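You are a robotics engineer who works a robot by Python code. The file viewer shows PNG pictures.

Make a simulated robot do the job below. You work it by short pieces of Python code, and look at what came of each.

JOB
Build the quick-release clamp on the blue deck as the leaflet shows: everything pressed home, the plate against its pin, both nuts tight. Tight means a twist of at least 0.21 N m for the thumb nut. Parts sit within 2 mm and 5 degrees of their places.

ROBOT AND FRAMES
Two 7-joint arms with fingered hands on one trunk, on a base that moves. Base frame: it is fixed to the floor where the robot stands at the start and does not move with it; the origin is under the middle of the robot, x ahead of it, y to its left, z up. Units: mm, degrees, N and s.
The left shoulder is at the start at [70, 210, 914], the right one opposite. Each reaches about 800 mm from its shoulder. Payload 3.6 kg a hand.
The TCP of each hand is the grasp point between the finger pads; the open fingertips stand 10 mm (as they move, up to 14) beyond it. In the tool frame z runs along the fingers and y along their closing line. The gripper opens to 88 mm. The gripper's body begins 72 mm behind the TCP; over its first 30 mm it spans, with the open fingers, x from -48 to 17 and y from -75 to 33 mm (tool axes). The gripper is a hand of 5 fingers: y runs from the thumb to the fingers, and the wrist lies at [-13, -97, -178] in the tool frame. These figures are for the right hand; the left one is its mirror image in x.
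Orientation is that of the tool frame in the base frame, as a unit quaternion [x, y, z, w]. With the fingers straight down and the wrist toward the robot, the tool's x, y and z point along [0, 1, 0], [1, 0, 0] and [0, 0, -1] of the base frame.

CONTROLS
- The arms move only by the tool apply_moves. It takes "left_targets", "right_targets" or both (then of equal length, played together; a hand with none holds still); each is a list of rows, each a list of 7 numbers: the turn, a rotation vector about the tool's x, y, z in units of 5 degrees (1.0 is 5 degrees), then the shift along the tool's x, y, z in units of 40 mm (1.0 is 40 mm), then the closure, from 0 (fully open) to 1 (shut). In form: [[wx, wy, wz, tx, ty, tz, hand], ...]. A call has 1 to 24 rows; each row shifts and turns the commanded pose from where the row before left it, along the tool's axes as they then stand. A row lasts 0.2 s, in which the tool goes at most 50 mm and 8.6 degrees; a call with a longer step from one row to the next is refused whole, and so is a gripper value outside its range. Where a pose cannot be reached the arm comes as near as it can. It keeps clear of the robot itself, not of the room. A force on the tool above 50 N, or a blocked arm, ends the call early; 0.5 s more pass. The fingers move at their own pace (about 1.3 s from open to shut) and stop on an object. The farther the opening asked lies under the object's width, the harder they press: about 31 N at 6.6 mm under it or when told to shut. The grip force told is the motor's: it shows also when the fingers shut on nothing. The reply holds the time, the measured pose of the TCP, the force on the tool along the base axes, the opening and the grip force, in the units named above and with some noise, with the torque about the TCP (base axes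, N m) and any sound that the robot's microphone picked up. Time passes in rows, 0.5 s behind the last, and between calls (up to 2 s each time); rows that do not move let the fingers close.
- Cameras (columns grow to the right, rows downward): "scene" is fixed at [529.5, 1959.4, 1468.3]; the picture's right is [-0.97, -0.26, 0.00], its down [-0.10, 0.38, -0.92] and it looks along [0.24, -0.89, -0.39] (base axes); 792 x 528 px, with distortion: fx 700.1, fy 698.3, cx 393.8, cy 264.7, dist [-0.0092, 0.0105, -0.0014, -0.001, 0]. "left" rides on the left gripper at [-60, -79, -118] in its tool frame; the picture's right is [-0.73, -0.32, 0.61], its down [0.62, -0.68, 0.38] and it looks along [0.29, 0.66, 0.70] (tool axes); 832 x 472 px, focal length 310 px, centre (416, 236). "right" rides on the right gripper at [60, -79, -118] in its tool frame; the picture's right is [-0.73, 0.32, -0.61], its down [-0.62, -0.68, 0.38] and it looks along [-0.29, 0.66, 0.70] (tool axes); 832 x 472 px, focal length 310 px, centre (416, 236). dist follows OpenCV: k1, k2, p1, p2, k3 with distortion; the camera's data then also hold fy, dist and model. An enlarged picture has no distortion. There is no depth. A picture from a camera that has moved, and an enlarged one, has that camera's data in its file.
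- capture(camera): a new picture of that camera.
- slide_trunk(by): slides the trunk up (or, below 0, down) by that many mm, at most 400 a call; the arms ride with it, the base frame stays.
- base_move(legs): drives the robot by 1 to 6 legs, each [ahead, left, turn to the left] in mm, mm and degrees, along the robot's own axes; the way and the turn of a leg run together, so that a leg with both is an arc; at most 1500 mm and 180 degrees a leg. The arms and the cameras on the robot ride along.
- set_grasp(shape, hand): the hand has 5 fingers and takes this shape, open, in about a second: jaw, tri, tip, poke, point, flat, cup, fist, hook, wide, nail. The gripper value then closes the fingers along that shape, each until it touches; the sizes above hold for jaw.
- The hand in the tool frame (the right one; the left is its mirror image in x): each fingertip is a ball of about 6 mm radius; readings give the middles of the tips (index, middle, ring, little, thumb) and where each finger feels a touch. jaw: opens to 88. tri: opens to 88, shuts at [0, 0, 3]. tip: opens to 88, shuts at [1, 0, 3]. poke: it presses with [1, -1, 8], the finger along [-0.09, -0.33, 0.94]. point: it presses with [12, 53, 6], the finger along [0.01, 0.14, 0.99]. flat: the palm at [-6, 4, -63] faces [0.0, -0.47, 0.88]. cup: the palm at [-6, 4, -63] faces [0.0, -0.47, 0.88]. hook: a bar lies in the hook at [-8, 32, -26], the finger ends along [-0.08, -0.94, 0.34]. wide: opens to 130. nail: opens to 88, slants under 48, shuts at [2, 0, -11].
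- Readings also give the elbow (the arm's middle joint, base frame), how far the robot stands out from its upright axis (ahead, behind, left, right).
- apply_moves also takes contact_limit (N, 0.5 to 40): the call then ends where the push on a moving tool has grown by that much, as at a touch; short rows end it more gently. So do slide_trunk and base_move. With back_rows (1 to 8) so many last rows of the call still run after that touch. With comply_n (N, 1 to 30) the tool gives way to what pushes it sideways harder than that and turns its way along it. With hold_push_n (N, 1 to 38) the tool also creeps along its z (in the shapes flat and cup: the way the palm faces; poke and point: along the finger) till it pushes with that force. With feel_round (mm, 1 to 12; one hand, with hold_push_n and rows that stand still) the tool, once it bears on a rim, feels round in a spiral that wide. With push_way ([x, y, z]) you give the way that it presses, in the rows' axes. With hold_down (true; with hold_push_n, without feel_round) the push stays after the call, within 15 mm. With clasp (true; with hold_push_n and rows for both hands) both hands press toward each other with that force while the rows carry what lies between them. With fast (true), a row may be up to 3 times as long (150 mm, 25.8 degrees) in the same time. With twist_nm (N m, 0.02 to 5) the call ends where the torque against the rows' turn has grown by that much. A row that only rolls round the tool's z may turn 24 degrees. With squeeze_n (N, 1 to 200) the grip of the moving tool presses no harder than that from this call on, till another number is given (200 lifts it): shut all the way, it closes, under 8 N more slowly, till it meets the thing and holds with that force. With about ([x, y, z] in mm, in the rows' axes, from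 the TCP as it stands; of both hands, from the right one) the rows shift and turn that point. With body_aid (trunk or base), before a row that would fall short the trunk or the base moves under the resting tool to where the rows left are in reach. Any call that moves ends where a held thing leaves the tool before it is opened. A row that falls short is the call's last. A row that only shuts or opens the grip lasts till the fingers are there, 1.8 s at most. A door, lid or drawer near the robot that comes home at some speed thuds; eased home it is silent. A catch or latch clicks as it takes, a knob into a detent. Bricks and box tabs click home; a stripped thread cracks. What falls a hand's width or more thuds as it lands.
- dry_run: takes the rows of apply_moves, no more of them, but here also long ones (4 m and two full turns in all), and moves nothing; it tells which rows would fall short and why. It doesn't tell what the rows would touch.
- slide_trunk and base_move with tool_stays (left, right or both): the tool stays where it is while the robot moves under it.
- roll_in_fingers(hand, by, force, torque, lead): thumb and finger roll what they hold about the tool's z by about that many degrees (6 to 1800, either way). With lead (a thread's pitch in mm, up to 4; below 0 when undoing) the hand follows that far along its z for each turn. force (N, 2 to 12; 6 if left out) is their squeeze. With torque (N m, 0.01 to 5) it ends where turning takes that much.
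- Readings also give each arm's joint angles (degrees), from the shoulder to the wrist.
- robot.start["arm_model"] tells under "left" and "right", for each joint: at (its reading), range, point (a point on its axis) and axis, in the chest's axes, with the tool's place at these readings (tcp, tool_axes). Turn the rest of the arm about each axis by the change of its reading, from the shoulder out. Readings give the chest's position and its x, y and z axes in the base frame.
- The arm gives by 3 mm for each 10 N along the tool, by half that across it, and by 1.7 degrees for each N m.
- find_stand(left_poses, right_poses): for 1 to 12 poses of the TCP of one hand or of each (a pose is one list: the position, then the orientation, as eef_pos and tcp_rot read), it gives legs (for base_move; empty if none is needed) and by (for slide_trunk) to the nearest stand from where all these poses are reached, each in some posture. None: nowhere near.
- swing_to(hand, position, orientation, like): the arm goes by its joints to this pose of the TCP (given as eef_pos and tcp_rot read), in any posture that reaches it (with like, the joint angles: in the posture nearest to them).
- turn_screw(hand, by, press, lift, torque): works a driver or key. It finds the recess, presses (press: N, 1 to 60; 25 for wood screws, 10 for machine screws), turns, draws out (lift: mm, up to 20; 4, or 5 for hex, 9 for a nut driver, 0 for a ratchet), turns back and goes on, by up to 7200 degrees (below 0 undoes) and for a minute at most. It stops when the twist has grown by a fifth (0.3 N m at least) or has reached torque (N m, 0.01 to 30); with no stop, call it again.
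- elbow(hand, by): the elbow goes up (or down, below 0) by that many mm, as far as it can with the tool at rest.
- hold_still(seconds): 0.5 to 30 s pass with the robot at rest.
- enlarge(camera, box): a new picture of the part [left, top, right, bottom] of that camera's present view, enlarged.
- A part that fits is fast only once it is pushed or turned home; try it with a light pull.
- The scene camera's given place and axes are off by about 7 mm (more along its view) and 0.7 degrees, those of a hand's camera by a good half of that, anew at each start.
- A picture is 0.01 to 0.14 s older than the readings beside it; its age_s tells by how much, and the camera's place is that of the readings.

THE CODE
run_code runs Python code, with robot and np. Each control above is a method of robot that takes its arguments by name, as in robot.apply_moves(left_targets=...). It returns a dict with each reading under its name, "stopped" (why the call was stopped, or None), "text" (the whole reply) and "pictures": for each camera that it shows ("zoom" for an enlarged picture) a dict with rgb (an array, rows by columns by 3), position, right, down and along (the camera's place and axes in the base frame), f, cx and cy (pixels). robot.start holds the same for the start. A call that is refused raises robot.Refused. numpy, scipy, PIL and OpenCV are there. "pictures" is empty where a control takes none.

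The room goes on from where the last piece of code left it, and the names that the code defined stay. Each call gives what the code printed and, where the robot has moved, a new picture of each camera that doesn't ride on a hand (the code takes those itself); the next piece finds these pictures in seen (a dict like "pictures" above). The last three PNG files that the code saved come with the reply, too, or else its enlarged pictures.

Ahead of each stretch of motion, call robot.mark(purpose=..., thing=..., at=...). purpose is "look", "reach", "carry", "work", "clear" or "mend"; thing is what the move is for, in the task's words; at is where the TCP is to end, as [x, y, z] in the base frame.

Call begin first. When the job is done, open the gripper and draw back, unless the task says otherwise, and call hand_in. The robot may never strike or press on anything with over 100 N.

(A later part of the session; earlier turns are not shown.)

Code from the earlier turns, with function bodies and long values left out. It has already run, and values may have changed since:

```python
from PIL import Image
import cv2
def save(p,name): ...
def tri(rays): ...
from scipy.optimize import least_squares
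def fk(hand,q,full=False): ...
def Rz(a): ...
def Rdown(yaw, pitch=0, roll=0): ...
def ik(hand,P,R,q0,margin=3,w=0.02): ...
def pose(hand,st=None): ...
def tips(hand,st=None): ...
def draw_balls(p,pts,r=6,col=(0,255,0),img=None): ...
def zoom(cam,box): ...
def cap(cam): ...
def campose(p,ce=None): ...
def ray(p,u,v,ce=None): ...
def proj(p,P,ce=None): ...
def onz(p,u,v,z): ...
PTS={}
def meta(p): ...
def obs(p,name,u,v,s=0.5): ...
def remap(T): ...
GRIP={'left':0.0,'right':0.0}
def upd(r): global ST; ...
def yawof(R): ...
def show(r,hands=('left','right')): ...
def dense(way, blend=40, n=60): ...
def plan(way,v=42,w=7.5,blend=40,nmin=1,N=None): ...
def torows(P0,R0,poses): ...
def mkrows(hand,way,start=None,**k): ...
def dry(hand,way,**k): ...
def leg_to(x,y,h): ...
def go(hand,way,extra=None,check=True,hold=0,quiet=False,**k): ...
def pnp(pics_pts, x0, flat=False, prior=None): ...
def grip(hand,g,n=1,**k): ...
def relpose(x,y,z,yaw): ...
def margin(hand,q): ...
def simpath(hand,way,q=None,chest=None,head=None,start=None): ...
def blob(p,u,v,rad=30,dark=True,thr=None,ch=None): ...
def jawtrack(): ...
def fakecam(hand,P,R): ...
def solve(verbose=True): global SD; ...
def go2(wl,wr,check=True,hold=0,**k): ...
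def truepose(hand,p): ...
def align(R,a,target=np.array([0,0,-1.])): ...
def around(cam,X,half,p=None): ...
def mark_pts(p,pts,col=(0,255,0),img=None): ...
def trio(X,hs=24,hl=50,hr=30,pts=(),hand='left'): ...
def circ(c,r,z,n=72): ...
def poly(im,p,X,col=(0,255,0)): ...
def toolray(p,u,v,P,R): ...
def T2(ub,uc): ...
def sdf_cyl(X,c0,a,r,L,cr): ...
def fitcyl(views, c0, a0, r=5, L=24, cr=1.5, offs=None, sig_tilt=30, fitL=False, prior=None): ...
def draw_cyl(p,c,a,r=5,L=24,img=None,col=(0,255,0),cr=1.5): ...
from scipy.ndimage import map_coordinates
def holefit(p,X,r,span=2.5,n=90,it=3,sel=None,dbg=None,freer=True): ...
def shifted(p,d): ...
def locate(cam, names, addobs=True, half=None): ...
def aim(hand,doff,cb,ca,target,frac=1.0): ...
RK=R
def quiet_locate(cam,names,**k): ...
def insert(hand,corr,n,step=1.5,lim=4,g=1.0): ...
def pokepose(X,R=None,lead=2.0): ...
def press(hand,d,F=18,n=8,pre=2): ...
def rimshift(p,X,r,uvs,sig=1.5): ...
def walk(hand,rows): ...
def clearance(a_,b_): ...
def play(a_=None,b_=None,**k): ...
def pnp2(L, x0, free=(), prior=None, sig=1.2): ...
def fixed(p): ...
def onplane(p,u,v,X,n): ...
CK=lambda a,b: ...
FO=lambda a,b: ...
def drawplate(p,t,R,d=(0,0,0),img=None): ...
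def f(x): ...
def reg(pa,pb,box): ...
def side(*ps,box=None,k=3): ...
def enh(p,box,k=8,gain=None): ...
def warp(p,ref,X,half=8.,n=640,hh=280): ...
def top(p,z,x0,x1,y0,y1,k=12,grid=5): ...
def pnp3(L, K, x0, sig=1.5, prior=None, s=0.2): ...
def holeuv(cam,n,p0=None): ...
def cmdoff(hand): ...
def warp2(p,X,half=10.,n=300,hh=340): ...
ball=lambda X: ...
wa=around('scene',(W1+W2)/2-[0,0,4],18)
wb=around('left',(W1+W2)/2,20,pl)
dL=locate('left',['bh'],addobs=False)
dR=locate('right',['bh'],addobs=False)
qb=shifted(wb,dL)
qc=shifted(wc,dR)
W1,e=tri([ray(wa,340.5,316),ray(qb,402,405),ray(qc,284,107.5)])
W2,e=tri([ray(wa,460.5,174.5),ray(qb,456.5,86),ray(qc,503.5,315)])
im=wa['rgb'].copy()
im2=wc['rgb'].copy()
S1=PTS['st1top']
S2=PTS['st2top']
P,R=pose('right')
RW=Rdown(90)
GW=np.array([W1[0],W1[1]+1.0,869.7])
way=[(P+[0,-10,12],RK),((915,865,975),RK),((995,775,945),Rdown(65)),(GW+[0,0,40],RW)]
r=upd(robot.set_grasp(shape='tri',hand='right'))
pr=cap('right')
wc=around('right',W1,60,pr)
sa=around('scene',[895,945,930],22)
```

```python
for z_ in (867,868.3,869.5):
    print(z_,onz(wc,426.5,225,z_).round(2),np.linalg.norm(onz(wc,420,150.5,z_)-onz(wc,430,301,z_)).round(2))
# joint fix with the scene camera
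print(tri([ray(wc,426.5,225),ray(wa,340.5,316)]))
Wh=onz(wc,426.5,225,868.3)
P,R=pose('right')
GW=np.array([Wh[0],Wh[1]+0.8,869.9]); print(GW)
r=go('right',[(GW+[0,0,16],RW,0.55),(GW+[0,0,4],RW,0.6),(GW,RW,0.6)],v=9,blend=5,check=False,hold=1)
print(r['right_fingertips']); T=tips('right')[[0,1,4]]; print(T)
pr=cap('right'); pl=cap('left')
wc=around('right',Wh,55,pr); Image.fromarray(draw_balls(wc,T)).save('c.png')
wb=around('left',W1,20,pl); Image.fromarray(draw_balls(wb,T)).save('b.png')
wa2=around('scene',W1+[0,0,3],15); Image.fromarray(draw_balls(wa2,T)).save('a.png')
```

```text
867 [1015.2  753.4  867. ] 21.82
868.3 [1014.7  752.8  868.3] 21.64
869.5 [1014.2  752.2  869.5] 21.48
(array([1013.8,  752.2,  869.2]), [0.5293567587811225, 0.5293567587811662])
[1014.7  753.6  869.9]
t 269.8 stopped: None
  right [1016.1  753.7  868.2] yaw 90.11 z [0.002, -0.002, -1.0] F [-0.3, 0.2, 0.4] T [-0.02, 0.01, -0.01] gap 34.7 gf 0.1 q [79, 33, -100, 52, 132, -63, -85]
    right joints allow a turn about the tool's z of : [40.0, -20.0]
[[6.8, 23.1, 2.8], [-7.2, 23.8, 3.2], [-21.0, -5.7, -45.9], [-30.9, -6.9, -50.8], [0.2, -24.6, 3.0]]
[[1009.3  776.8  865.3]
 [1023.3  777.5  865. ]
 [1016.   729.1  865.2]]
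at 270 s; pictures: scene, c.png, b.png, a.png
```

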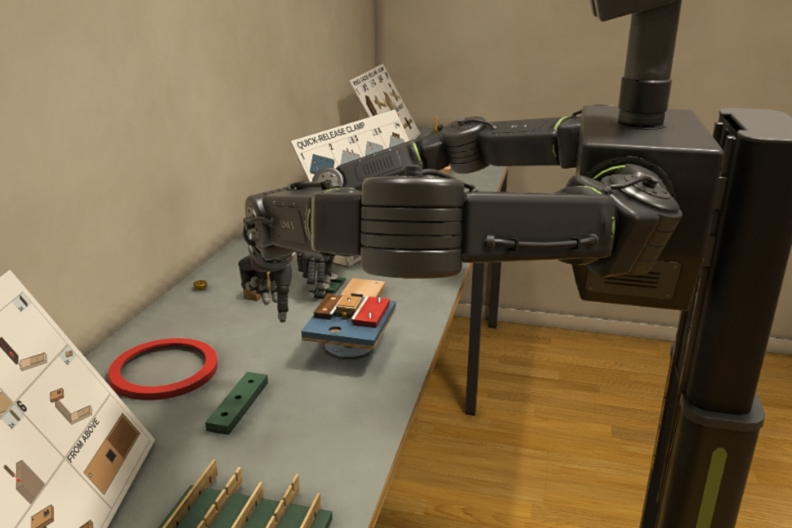

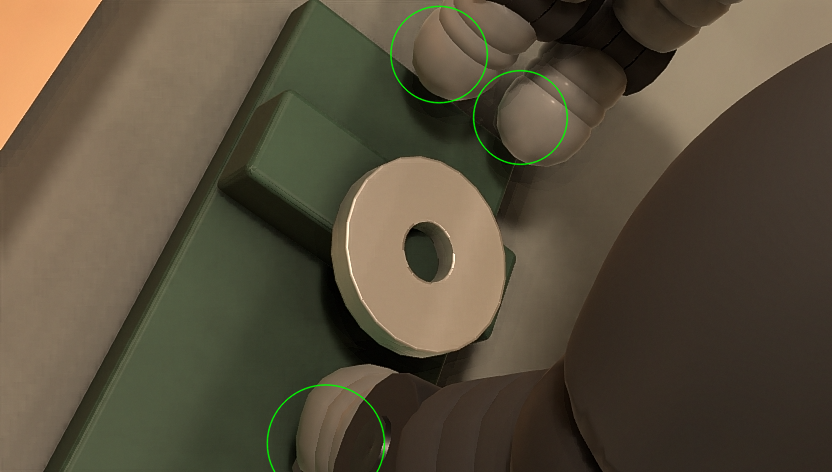

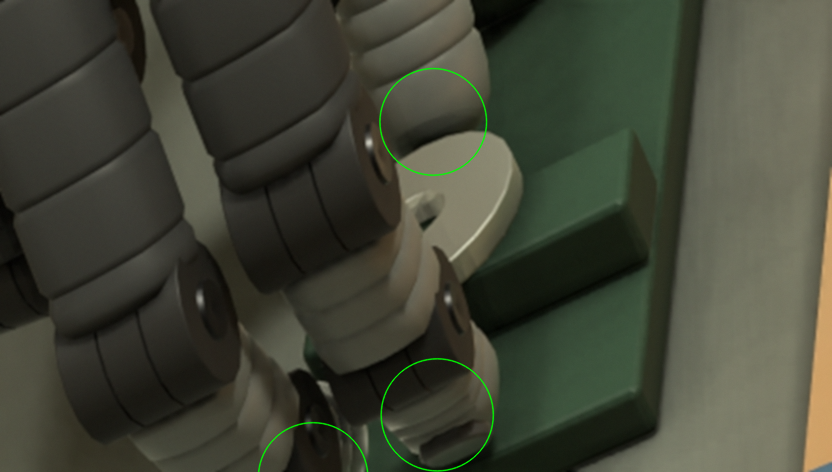

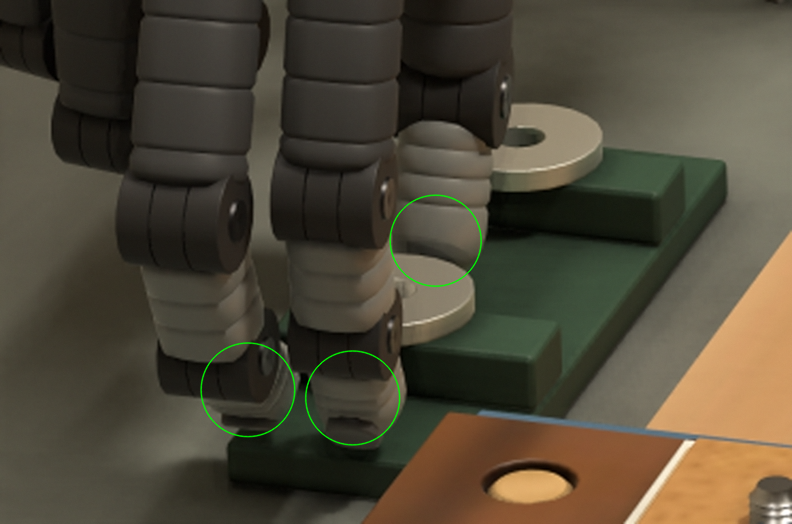

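```python
def fitcirc3(p,pts,r,X0,n0=(0,0,1),fixn=True):
    n0=np.array(n0,float)
    def f(x):
        n=n0+np.array([x[3],x[4],0]); n/=np.linalg.norm(n); out=[]
        for u_,v_,rr in pts:
            o,d=ray(p,u_,v_); Q=o+d*((x[:3]-o)@n)/(d@n); out.append((np.linalg.norm(Q-x[:3])-rr)/.05)
        return np.r_[out,x[3:]*(1e4 if fixn else 5)]
    s=least_squares(f,np.r_[X0,0,0],loss='soft_l1'); return s.x,s.cost
def edgepts(p,X,r,n=(0,0,1),span=1.2,N=48,sel=None):
    im=cv2.GaussianBlur(p['rgb'].astype(np.float32),(0,0),1.0); out=[]
    n=np.array(n,float); e1=np.cross([0,1,0],n); e1/=np.linalg.norm(e1); e2=np.cross(n,e1)
    for t in np.linspace(0,360,N,endpoint=False):
        if sel and not sel(t): continue
        rr=np.linspace(r-span,r+span,61); W=X+np.outer(rr,np.cos(np.radians(t))*e1+np.sin(np.radians(t))*e2); uv=proj(p,W)
        v=np.stack([map_coordinates(im[...,c],[uv[:,1],uv[:,0]],order=1,mode='nearest') for c in range(3)],-1)
        g=np.linalg.norm(v[4:]-v[:-4],axis=1); j=g.argmax()+2; out.append((uv[j,0],uv[j,1],r))
    return out
P,R=pose('right')
X0=onz(wc,429,252,868.3); print(X0)
pts=edgepts(wc,X0,10.9,span=.9)+edgepts(wc,X0,3.3,span=.6)
x,c=fitcirc3(wc,pts,11,X0); print(x.round(2),c,'tool',(R.T@(x[:3]-P)).round(2))
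im=wc['rgb'].copy()
for u_,v_,_ in pts: cv2.circle(im,(int(u_),int(v_)),1,(255,0,0),-1)
poly(im,wc,circ(x[:3],10.9,x[2])); Image.fromarray(im).save('c.png')
for z_ in (866.5,867.5,868.3): Q=onz(wc,429,252,z_); print(z_,Q.round(2),(R.T@(Q-P)).round(2))
print(tri([ray(wc,429,252),ray(wa,340.5,316)]))
```

```text
[1017.   752.   868.3]
[1017.1  752.3  867.9    0.     0. ] 75.99897026105754 tool [-1.  -1.4  0.3]
866.5 [1017.9  753.1  866.5] [-1.8 -0.6  1.7]
867.5 [1017.4  752.5  867.5] [-1.3 -1.2  0.7]
868.3 [1017.   752.   868.3] [-0.9 -1.7 -0.1]
(array([1015.,  751.,  869.]), [1.394465421034091, 1.3944654210341907])
at 270 s; pictures: c.png
```

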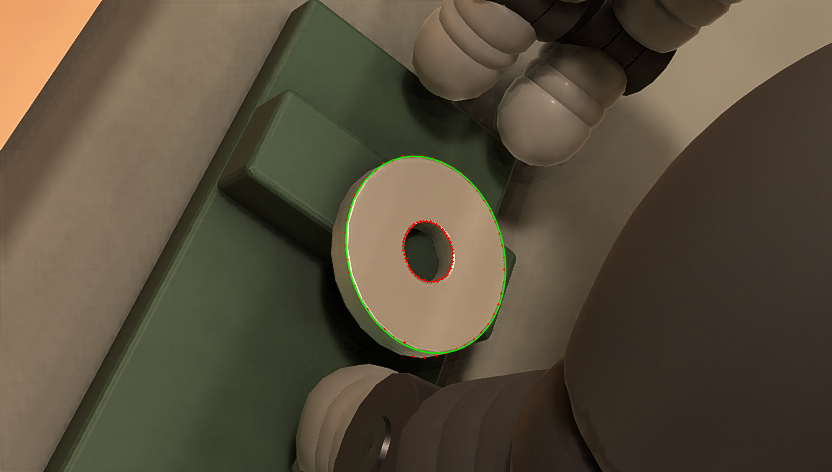

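```python
P,R=pose('right'); up=R.T@[0,0,1.]
r=play(None,[[0,0,0,*(up*1.2/40),0.66],[0,0,0,0,0,0,1.0]],squeeze_n=2.5); print(r['right_fingertips'])
wA=around('right',Wh,55)
robot.mark(purpose='carry',thing='first washer',at=(S1+[0,0,1]).round(1).tolist())
t=r.get('right_touch')
if t and sum(x is not None for x in t)>=3:
    r=play(None,[[0,0,0,*(up*s/40),1.0] for s in (3,6,6)]); print(r['right_fingertips'])
wB=around('right',pose('right')[0]+[0,0,-2],55); save(wA,'b.png'); save(wB,'c.png')
save(around('scene',pose('right')[0],15),'a.png')
```

```text
t 271.4 stopped: None
  right [1016.1  753.   870.7] yaw 90.11 z [0.002, -0.002, -1.0] F [0.6, -0.4, 0.2] T [-0.01, -0.03, -0.01] gap 14.6 gf 2.8 q [80, 33, -100, 52, 132, -63, -85]
    right_touch : [[6.2, 10.4, 3.9], [-5.5, 9.0, 4.2], None, None, [2.2, -9.7, 2.6]]
    right joints allow a turn about the tool's z of : [40.0, -20.0]
[[8.4, 14.5, 4.0], [-7.0, 13.4, 2.3], [-21.2, -5.9, -48.2], [-30.0, -7.5, -53.5], [0.9, -14.9, 2.9]]
t 273.3 stopped: None
  right [1014.5  753.9  884.8] yaw 90.11 z [0.002, -0.002, -1.0] F [-0.4, -0.1, -0.1] T [-0.01, 0.01, 0.04] gap 15.3 gf 2.2 q [81, 35, -100, 55, 131, -64, -83]
    right_touch : [[6.0, 9.8, 2.8], [-4.5, 8.8, 2.8], None, None, [1.9, -11.1, 2.7]]
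    right joints allow a turn about the tool's z of : [40.0, -20.0]
[[6.5, 14.3, 2.9], [-7.5, 12.0, 3.0], [-21.2, -5.9, -48.2], [-31.9, -7.1, -54.1], [0.9, -14.9, 2.9]]
at 273 s; pictures: scene, b.png, c.png, a.png
```

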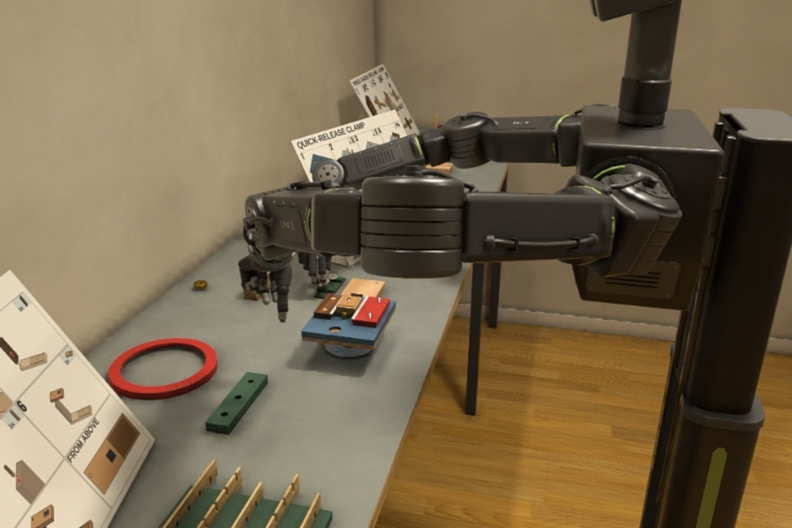

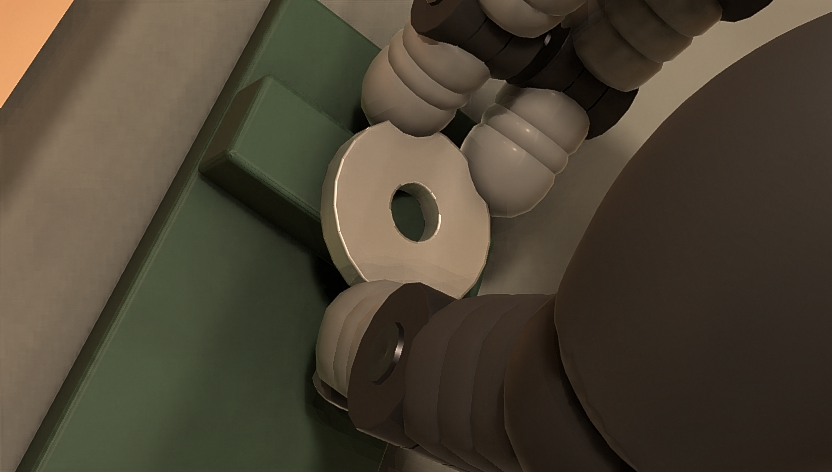

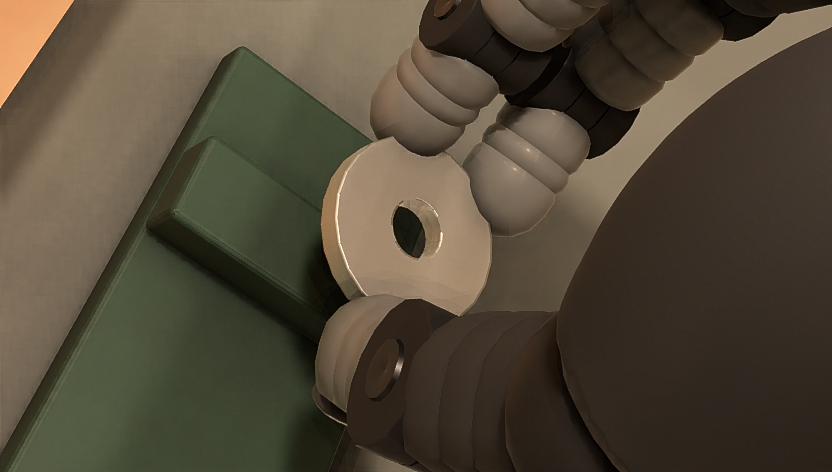

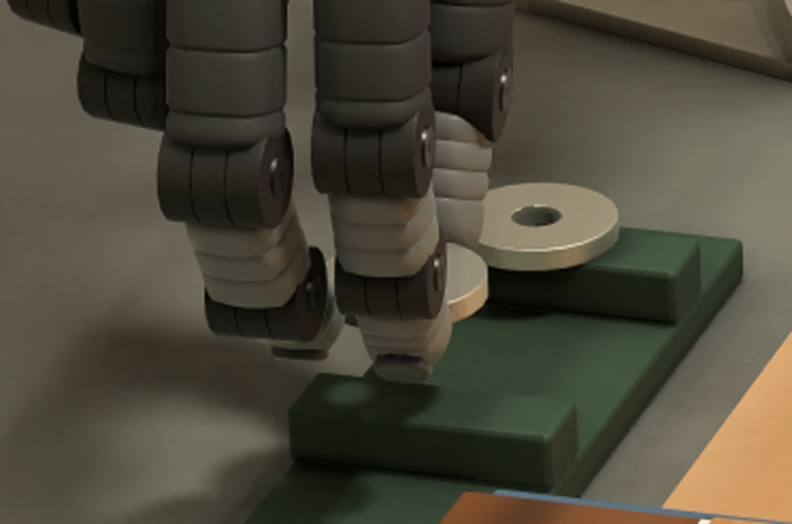

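```python
def washerpose(p,hand='right',guess=None,dbg='c.png'):
    P,R=pose(hand); X0=P+R@np.array([0,-1,1.5]) if guess is None else guess
    return X0
P,R=pose('right')
way=[(P+[-8,12,55],R),((925,865,978),RW),(S1+[8,-10,30],RW),(S1+[0,0,15],RW)]
r=go('right',way,v=36,blend=[25,40,10]); print(r['right_fingertips'])
pr=cap('right'); pl=cap('left'); X=S1+[0,0,6]
wc=around('right',X,55,pr); save(wc,'c.png')
wb=around('left',X,28,pl); save(wb,'b.png')
wa2=around('scene',X,15); save(wa2,'a.png')
```

```text
t 275.9 stopped: None
  right [848.7 967.3 952.9] yaw 90.11 z [0.002, -0.004, -1.0] F [-0.6, -0.2, -0.8] T [0.01, 0.0, 0.01] gap 15.1 gf 2.0 q [102, 27, -116, 106, 109, -32, -22]
    right_touch : [[6.3, 9.7, 2.8], [-5.7, 7.2, 2.9], None, None, [2.0, -11.1, 3.6]]
    right joints allow a turn about the tool's z of : [10.0, -80.0]
[[6.5, 14.3, 2.9], [-7.5, 12.0, 3.0], [-21.2, -5.9, -48.2], [-31.9, -7.1, -54.1], [0.9, -14.9, 2.9]]
at 276 s; pictures: scene, c.png, b.png, a.png
```

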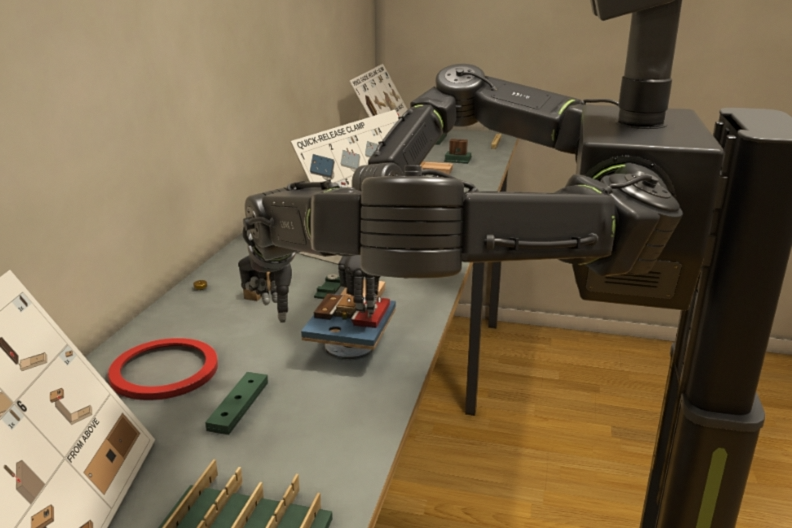

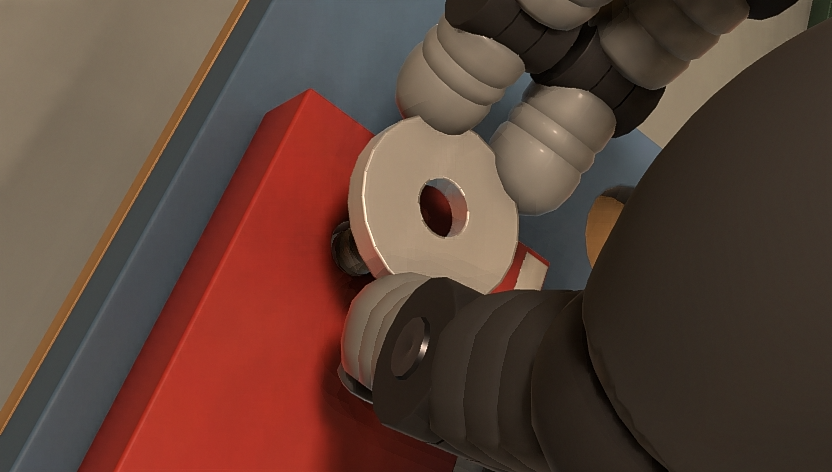

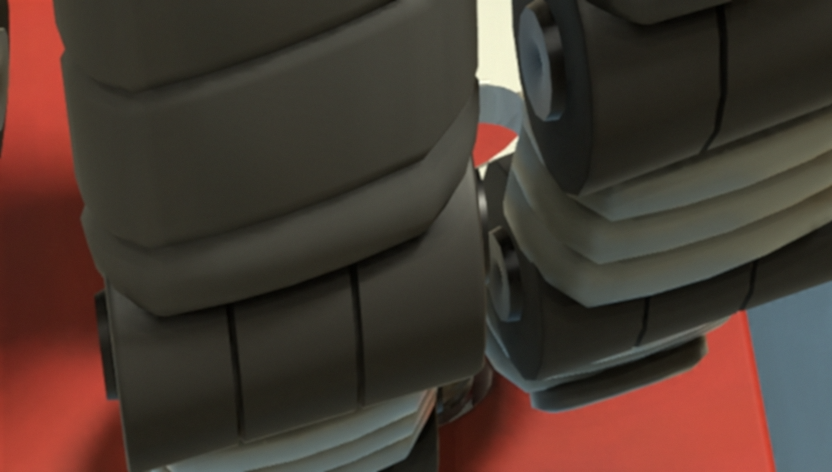

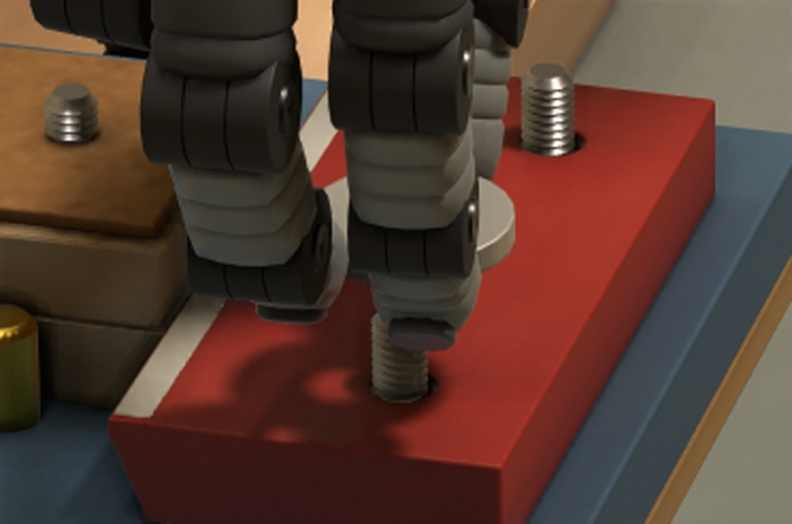

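```python
JA=onz(wa2,501,467,930.4); JB=onz(wa2,110,417,930.4); print(JA,JB,proj(wc,JA),proj(wc,JB))
try: dL=locate('left',['bh'],addobs=False)
except Exception as e: print(e)
P,R=pose('right')
X0=onz(wc,444,207,P[2]-1.6)
outer=[(420,117),(396,125),(377,144),(366,170),(362,200),(366,228),(378,254),(388,268),(497,286),(511,262),(518,235),(518,215),(489,148)]
inner=[(419,200),(422,186),(435,177),(450,179),(462,191),(469,209),(466,227),(452,238),(437,236),(424,221)]
low=[(349,200),(352,172),(353,232),(363,259)]
def fitwasher(views,ties,X0,extra=None):
    cams=sorted({p['cam'] for p,*_ in views+ties}-{'scene'})
    def sh(x,p): return 0 if p['cam']=='scene' else x[5+3*cams.index(p['cam']):8+3*cams.index(p['cam'])]
    def f(x):
        n=np.array([x[3],x[4],1]); n/=np.linalg.norm(n); out=[]
        for p,pts,r_,dz in views:
            c=x[:3]+n*dz
            for u_,v_ in pts:
                o,d=ray(p,u_,v_); o=o+sh(x,p)
                if dz=='x': continue
                Q=o+d*((c-o)@n)/(d@n); w=Q-c; rad=np.linalg.norm(w); t=np.cross(n,w/rad); nn=np.cross(t,d); nn/=np.linalg.norm(nn)
                out.append((rad-r_)*abs(nn@w/rad)/.12)
        for p,m,u_,v_ in ties:
            o,d=ray(p,u_,v_); out+=list(np.cross(np.array(m,float)-o-sh(x,p),d)/.15)
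        return np.r_[out,x[5:]/1.2,x[3:5]/.3]
    s=least_squares(f,np.r_[X0,0,0,np.zeros(3*len(cams))],loss='soft_l1'); sd=np.sqrt(np.diag(np.linalg.inv(s.jac.T@s.jac)))
    n=np.array([s.x[3],s.x[4],1]); n/=np.linalg.norm(n)
    print('c',s.x[:3].round(2).tolist(),'n',n.round(3).tolist(),'sd',sd[:5].round(2).tolist(),dict(zip(cams,s.x[5:].reshape(-1,3).round(2).tolist())),'cost %.1f'%s.cost)
    return s.x[:3],n,dict(zip(cams,s.x[5:].reshape(-1,3)))
def ring(c,n,r_):
    e1=np.cross([0,1,0],n); e1/=np.linalg.norm(e1); e2=np.cross(n,e1); t=np.linspace(0,2*np.pi,73)[:,None]; return c+r_*(np.cos(t)*e1+np.sin(t)*e2)
views=[(wc,outer,10.9,0),(wc,inner,3.35,0),(wc,low,10.9,-3),(wa2,[(480,178),(500,189),(514,210),(500,238)],10.9,0),(wa2,[(482,271),(503,260),(515,238)],10.9,-3),(wb,[(482,85),(505,88),(522,102)],3.35,0)]
ties=[(wc,JA,310,89),(wc,JB,549,261),holeuv('left','bh',pl)]
c_,n_,sh=fitwasher(views,ties,X0)
for p,nm in ((wa2,'a.png'),(wb,'b.png'),(wc,'c.png')):
    q=shifted(p,sh.get(p['cam'],0)); im=p['rgb'].copy()
    for r_,dz in ((10.9,0),(10.9,-3),(3.35,0),(3.35,-3)): poly(im,q,ring(c_+dz*n_,n_,r_))
    for z_ in (930.4,938.5): poly(im,q,circ(S1,3,z_),(0,128,255))
    Image.fromarray(im).save(nm)
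print('bottom of hole - stud',(c_-3*n_-S1).round(2))
```

```text
[832.7 981.9 930.4] [875.6 982.6 930.4] [300.6 101.9] [541.7 279.7]
   bh [0.18, -1.16] r 10.28 q 1.00
  offset [-0.06, 0.79, -0.53] cost 0.2
bh (array([ 897.2, 1001.7,  918.9]), np.float64(10.279288468164308), 1.0, 90)
c [846.96, 966.97, 950.88] n [-0.008, -0.002, 1.0] sd [0.09, 0.21, 0.14, 0.01, 0.01] {'left': [0.17, 0.23, -1.34], 'right': [-0.33, -2.84, 0.37]} cost 18.9
bottom of hole - stud [-1.1 -0.6  8.3]
at 276 s; pictures: a.png, b.png, c.png
```

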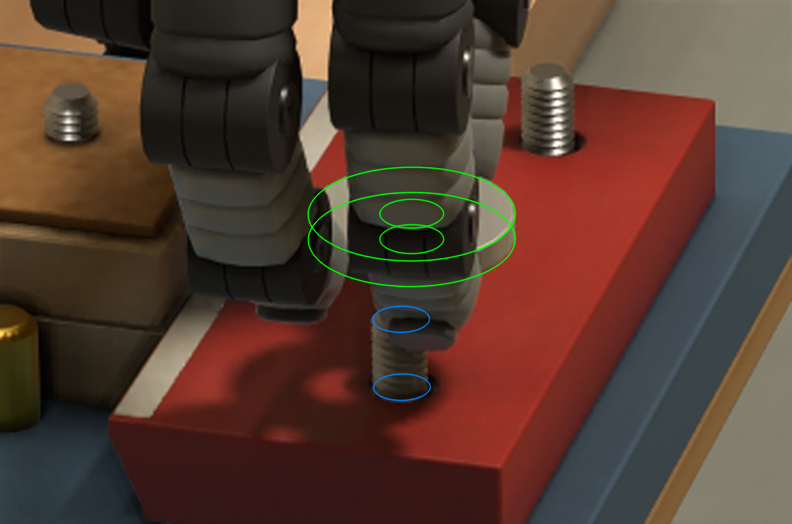

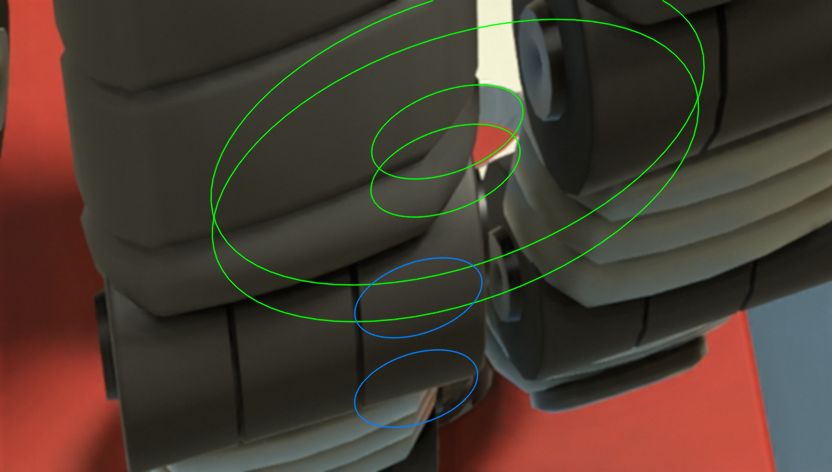

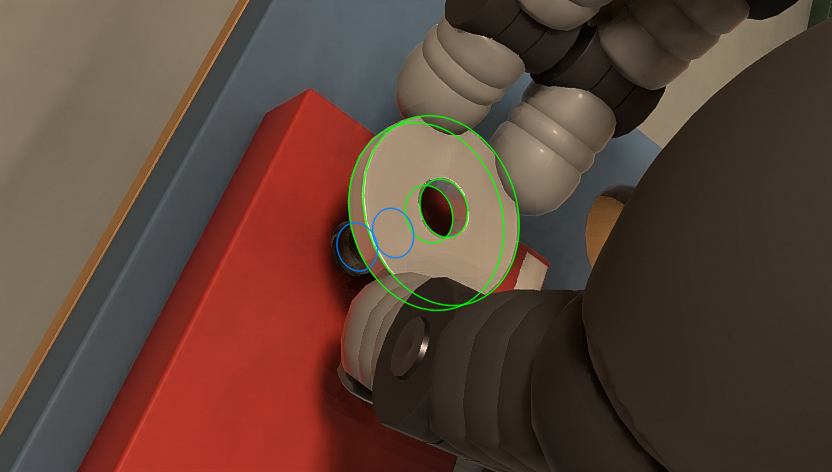

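```python
P,R=pose('right')
st=[(0.8,0.35,-2.5),(0.4,0.2,-3),(0,0,-2)]
r=play(None,[[0,0,0,*(R.T@np.array(s)/40),1.0] for s in st])
pr=cap('right'); pl=cap('left'); X=S1+[0,0,2]
wc=around('right',X,55,pr); save(wc,'c.png')
wb=around('left',X,28,pl); save(wb,'b.png')
wa2=around('scene',X,15); save(wa2,'a.png')
```

```text
t 276.9 stopped: None
  right [851.7 968.6 945.6] yaw 90.11 z [0.002, -0.004, -1.0] F [-1.3, 1.2, -0.2] T [-0.03, -0.02, 0.05] gap 15.1 gf 2.1 q [101, 27, -116, 105, 108, -32, -23]
    right_touch : [[5.0, 10.7, 3.0], [-4.9, 8.1, 3.6], None, None, [1.8, -11.8, 2.9]]
    right joints allow a turn about the tool's z of : [10.0, -90.0]
at 277 s; pictures: scene, c.png, b.png, a.png
```

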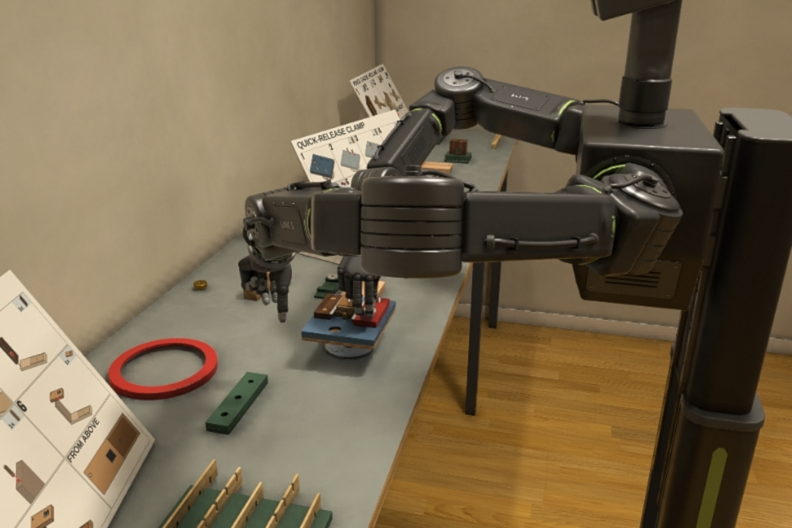

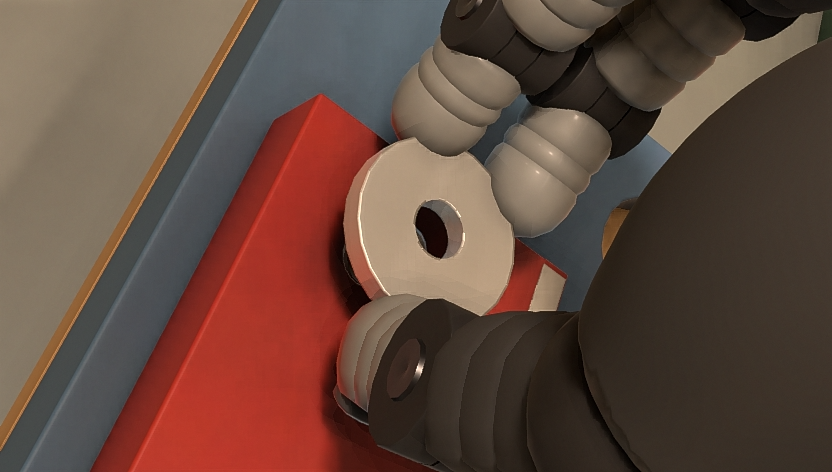

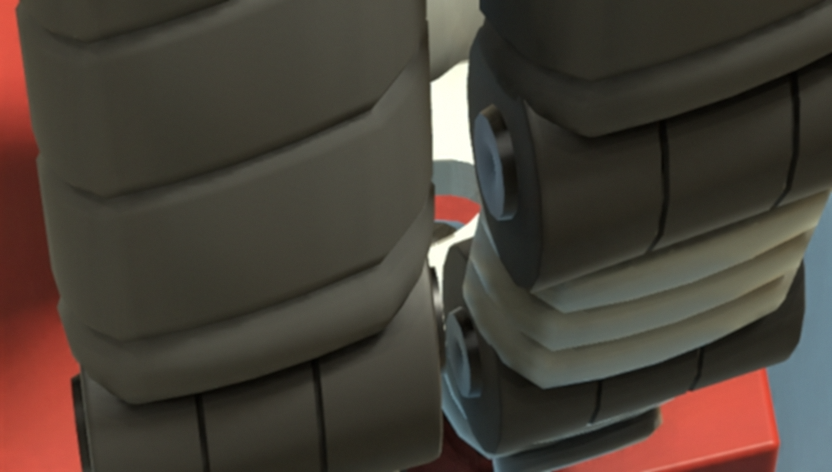

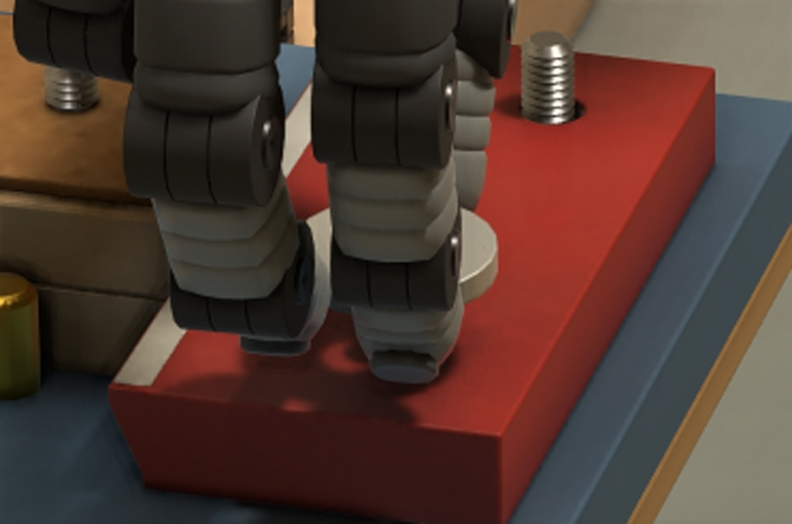

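```python
du,dv=-4,22
outer2=[(u_+du,v_+dv-.5) for u_,v_ in outer]; inner2=[(u_+du,v_+dv) for u_,v_ in inner]; low2=[(u_+du,v_+dv) for u_,v_ in low]
views=[(wc,outer2,10.9,0),(wc,inner2,3.35,0),(wc,low2,10.9,-3),(wa2,[(462,208),(483,219),(497,243),(483,267)],10.9,0),(wa2,[(465,303),(486,291),(498,268)],10.9,-3),(wb,[(435,159),(455,160),(473,167)],3.35,0),(wb,[(437,196),(460,198),(478,207)],3.35,-3)]
ties=[(wc,JA,321,95),(wc,JB,567,275),holeuv('left','bh',pl)]
c_,n_,sh=fitwasher(views,ties,c_-[0,0,7.5])
for p,nm in ((wa2,'a.png'),(wb,'b.png'),(wc,'c.png')):
    q=shifted(p,sh.get(p['cam'],0)); im=p['rgb'].copy()
    for r_,dz in ((10.9,0),(10.9,-3),(3.35,0),(3.35,-3)): poly(im,q,ring(c_+dz*n_,n_,r_))
    for z_,r_ in ((939.5,2),(938.5,3)): poly(im,q,circ(S1,r_,z_),(0,128,255))
    Image.fromarray(im).save(nm)
print('bottom of hole - stud',(c_-3*n_-S1).round(2))
```

```text
bh (array([ 897.2, 1001.7,  918.9]), np.float64(10.270873876884442), 1.0, 90)
c [848.52, 968.26, 943.87] n [-0.0, -0.0, 1.0] sd [0.09, 0.21, 0.14, 0.01, 0.01] {'left': [0.08, 0.4, -1.05], 'right': [-1.68, -1.21, 1.16]} cost 17.1
bottom of hole - stud [0.4 0.7 1.3]
at 277 s; pictures: a.png, b.png, c.png
```

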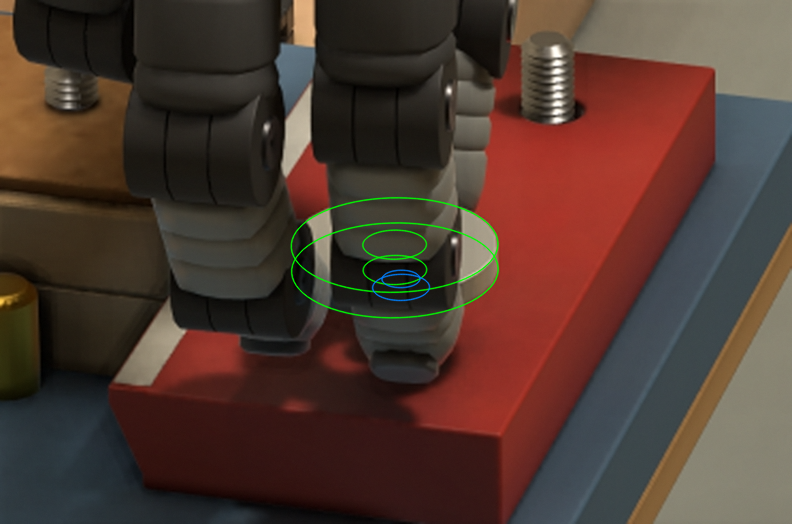

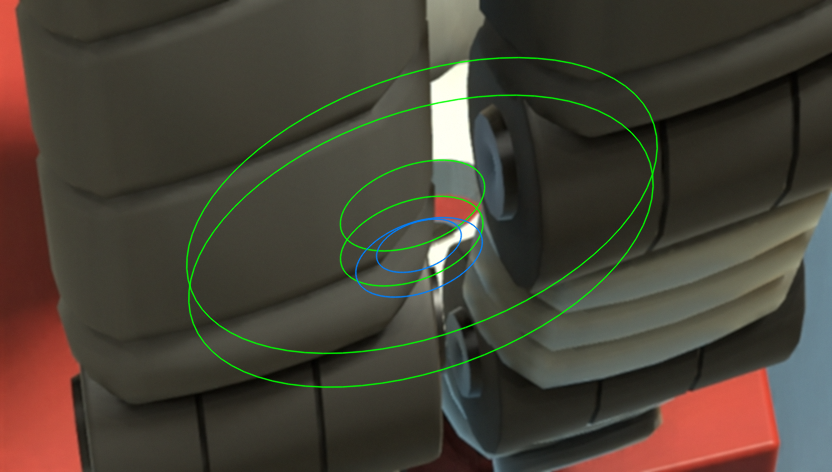

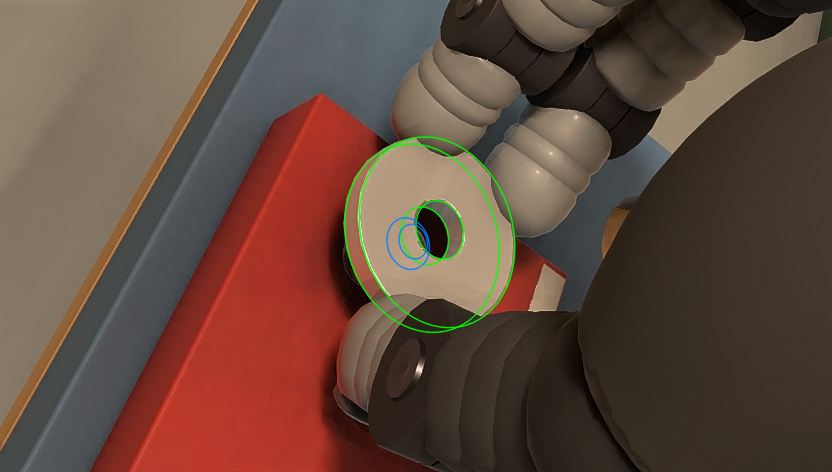

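```python
P,R=pose('right')
st=[(-0.3,-0.55,-0.8),(0,0,-1.5),(0,0,-1.3),(0,0,-1.0)]
r=play(None,[[0,0,0,*(R.T@np.array(s)/40),1.0] for s in st],contact_limit=3)
pr=cap('right'); X=S1+[0,0,0]
wc=around('right',X,45,pr); save(wc,'c.png')
wa2=around('scene',X,15); save(wa2,'a.png')
```

```text
t 278.1 stopped: None
  right [850.9 968.1 942.1] yaw 90.11 z [0.002, -0.004, -1.0] F [0.5, 0.7, 0.8] T [0.02, -0.02, 0.0] gap 15.1 gf 2.7 q [100, 27, -116, 105, 108, -32, -23]
    right_touch : [[6.5, 10.8, 3.3], [-4.9, 8.2, 3.0], None, None, [1.4, -11.2, 2.8]]
    right joints allow a turn about the tool's z of : [10.0, -90.0]
at 278 s; pictures: scene, c.png, a.png
```

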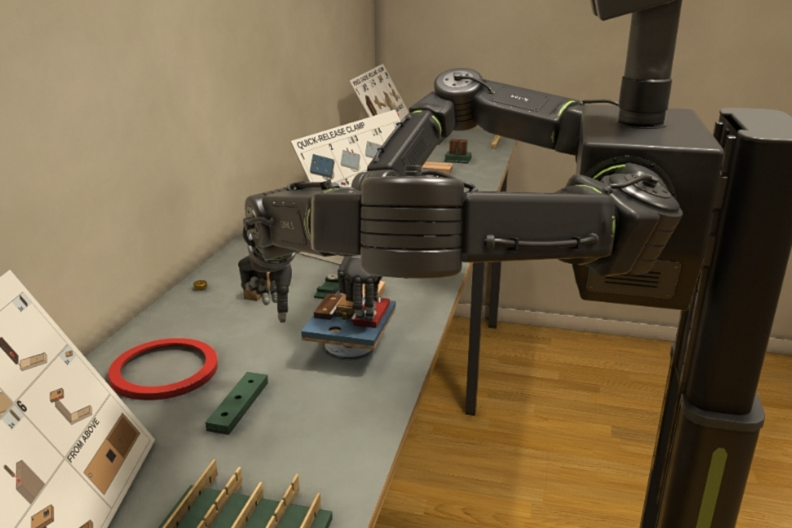

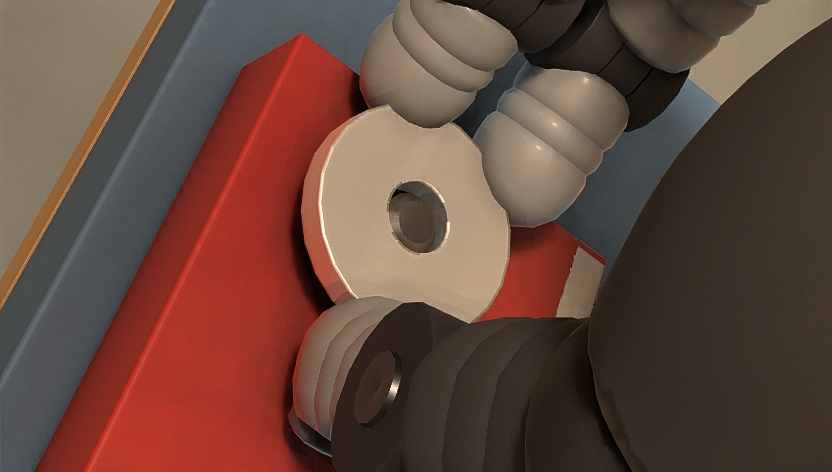

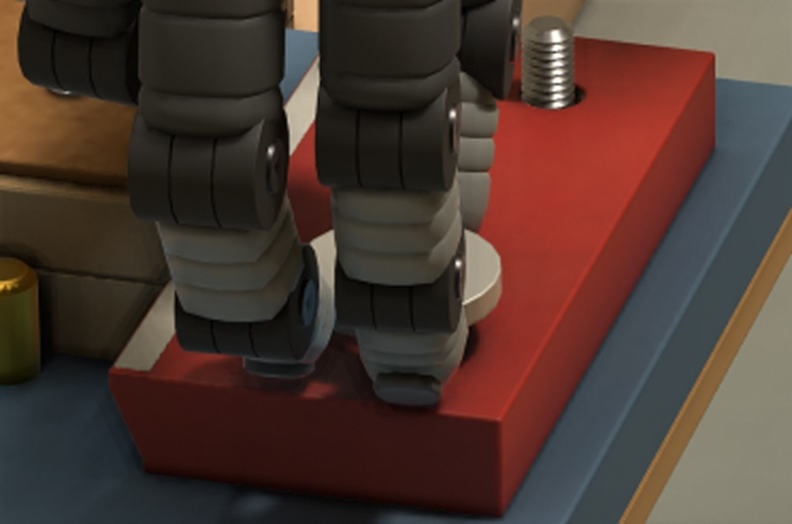

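```python
P,R=pose('right')
r=play(None,[[0,0,0,*(R.T@np.array([0,0,-0.7])/40),0.66]])
P,R=pose('right')
GW=np.array([1016.0,703.0,870.2])
robot.mark(purpose='reach',thing='second washer',at=GW.round(1).tolist())
way=[(P+[0,0,34],R,0.62),((935,850,975),RW,0.6),(GW+[-4,6,55],RW,0.6),(GW+[0,0,13],RW,0.6)]
r=go('right',way,v=36,blend=[15,40,20]); print(r['right_fingertips'])
T=tips('right')[[0,1,4]]
pr=cap('right'); pl=cap('left')
wc=around('right',W2+[2,2,0],55,pr); Image.fromarray(draw_balls(wc,T)).save('c.png')
wa2=around('scene',W2+[0,0,8],15); Image.fromarray(draw_balls(wa2,T)).save('a.png')
save(around('scene',S1+[0,-20,-5],18),'b.png')
```

```text
t 279.4 stopped: None
  right [850.7 968.7 939.6] yaw 90.11 z [0.002, -0.004, -1.0] F [-0.2, -0.3, -0.2] T [-0.03, 0.01, -0.03] gap 29.2 gf 0.1 q [100, 27, -116, 105, 108, -32, -23]
    right joints allow a turn about the tool's z of : [10.0, -90.0]
t 282.3 stopped: None
  right [1015.3  700.9  883.6] yaw 89.77 z [0.0, 0.004, -1.0] F [0.0, 0.6, -0.1] T [0.01, -0.04, 0.02] gap 32.6 gf 0.1 q [80, 38, -99, 50, 133, -68, -89]
    right joints allow a turn about the tool's z of : [50.0, -10.0]
[[7.4, 22.2, 3.0], [-6.8, 22.9, 2.6], [-20.5, -5.5, -47.2], [-30.8, -6.5, -52.6], [0.0, -24.6, 2.7]]
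at 282 s; pictures: scene, c.png, a.png, b.png
```

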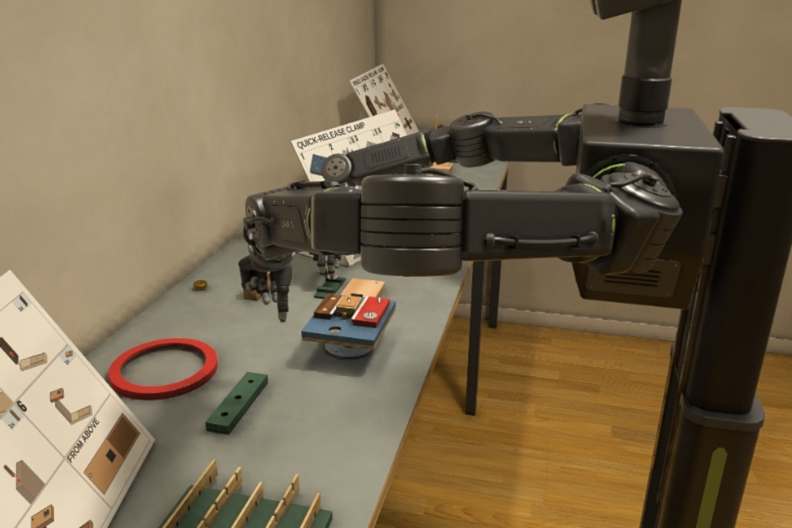

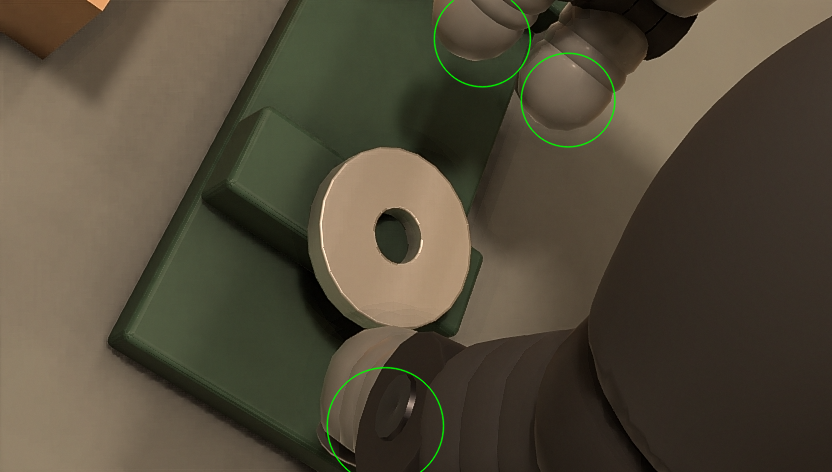

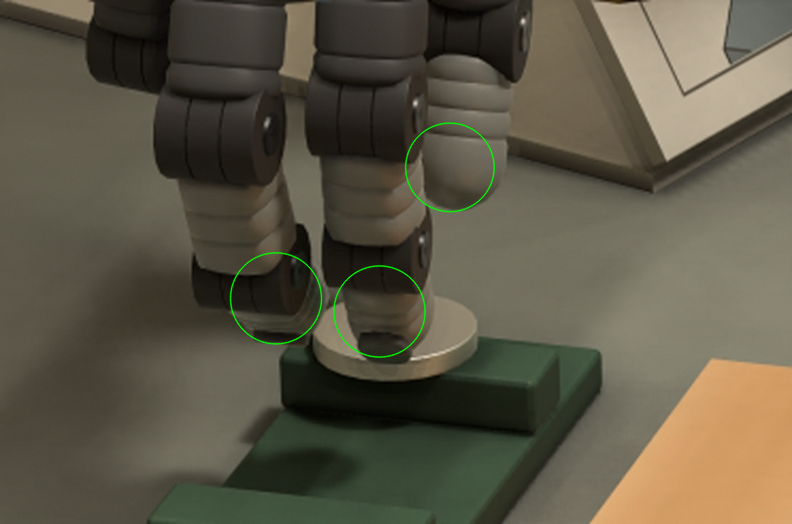

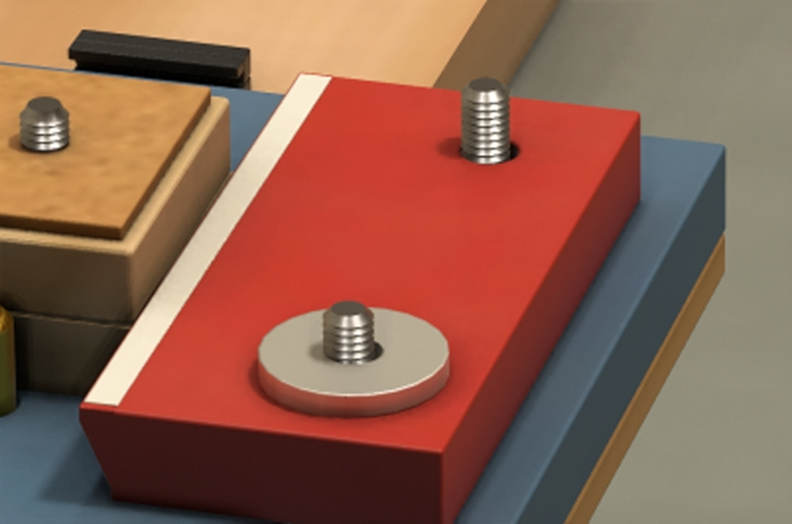

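```python
P,R=pose('right')
X0=onz(wc,398,235.5,868.3)
pts=edgepts(wc,X0,10.9,span=.9)+edgepts(wc,X0,3.3,span=.6)
x,c=fitcirc3(wc,pts,11,X0); loc=R.T@(x[:3]-P); print(X0,x.round(2),c,'tool',loc.round(2))
o_,d_=ray(wc,398,235.5); print(tri([(o_,d_),ray(wa,460.5,174.5)]))
d=R@(loc-np.array([-1.0,-1.2,1.5])); print(d)
if np.linalg.norm(d[:2])<4 and -16<d[2]<-11:
    r=go('right',[(P+[d[0],d[1],d[2]*.6],R,0.62),(P+d,R,0.64)],v=6,blend=3,check=False)
    wc=around('right',W2+[2,2,0],55); save(wc,'c.png')
    P,R=pose('right'); u_=proj(wc,P+R@[-1,-1.2,1.5]); X0=onz(wc,*u_,P[2]-1.5)
    pts=edgepts(wc,X0,10.9,span=1.6)+edgepts(wc,X0,3.3,span=1.2)
    x,c=fitcirc3(wc,pts,11,X0); pts=edgepts(wc,x[:3],10.9,span=.7)+edgepts(wc,x[:3],3.3,span=.5); x,c=fitcirc3(wc,pts,11,x[:3]); print('tool',(R.T@(x[:3]-P)).round(2),c)
    im=wc['rgb'].copy(); poly(im,wc,circ(x[:3],10.9,x[2])); Image.fromarray(im).save('c.png')
    T=tips('right')[[0,1,4]]; wa2=around('scene',W2+[0,0,3],15); Image.fromarray(draw_balls(wa2,T)).save('a.png'); print(T)
```

```text
[1014.   701.4  868.3] [1014.3  701.9  867.4   -0.     0. ] 63.13602327017099 tool [ 1.   1.  16.2]
(array([1014.1,  701.4,  868.4]), [0.14788963078990908, 0.14788963078989897])
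[ -2.    2.2 -14.7]
t 283.5 stopped: None
  right [1012.1  703.2  869.4] yaw 90.00 z [0.0, 0.0, -1.0] F [0.5, 0.2, -0.4] T [-0.03, -0.02, 0.02] gap 31.4 gf 0.1 q [78, 37, -98, 49, 132, -67, -90]
    right joints allow a turn about the tool's z of : [50.0, -10.0]
tool [-2.6 -1.4  1.7] 54.1344497395158
[[1003.2  725.5  866.6]
 [1020.4  726.   866.8]
 [1012.3  680.1  866.6]]
at 283 s; pictures: scene, c.png, a.png
```

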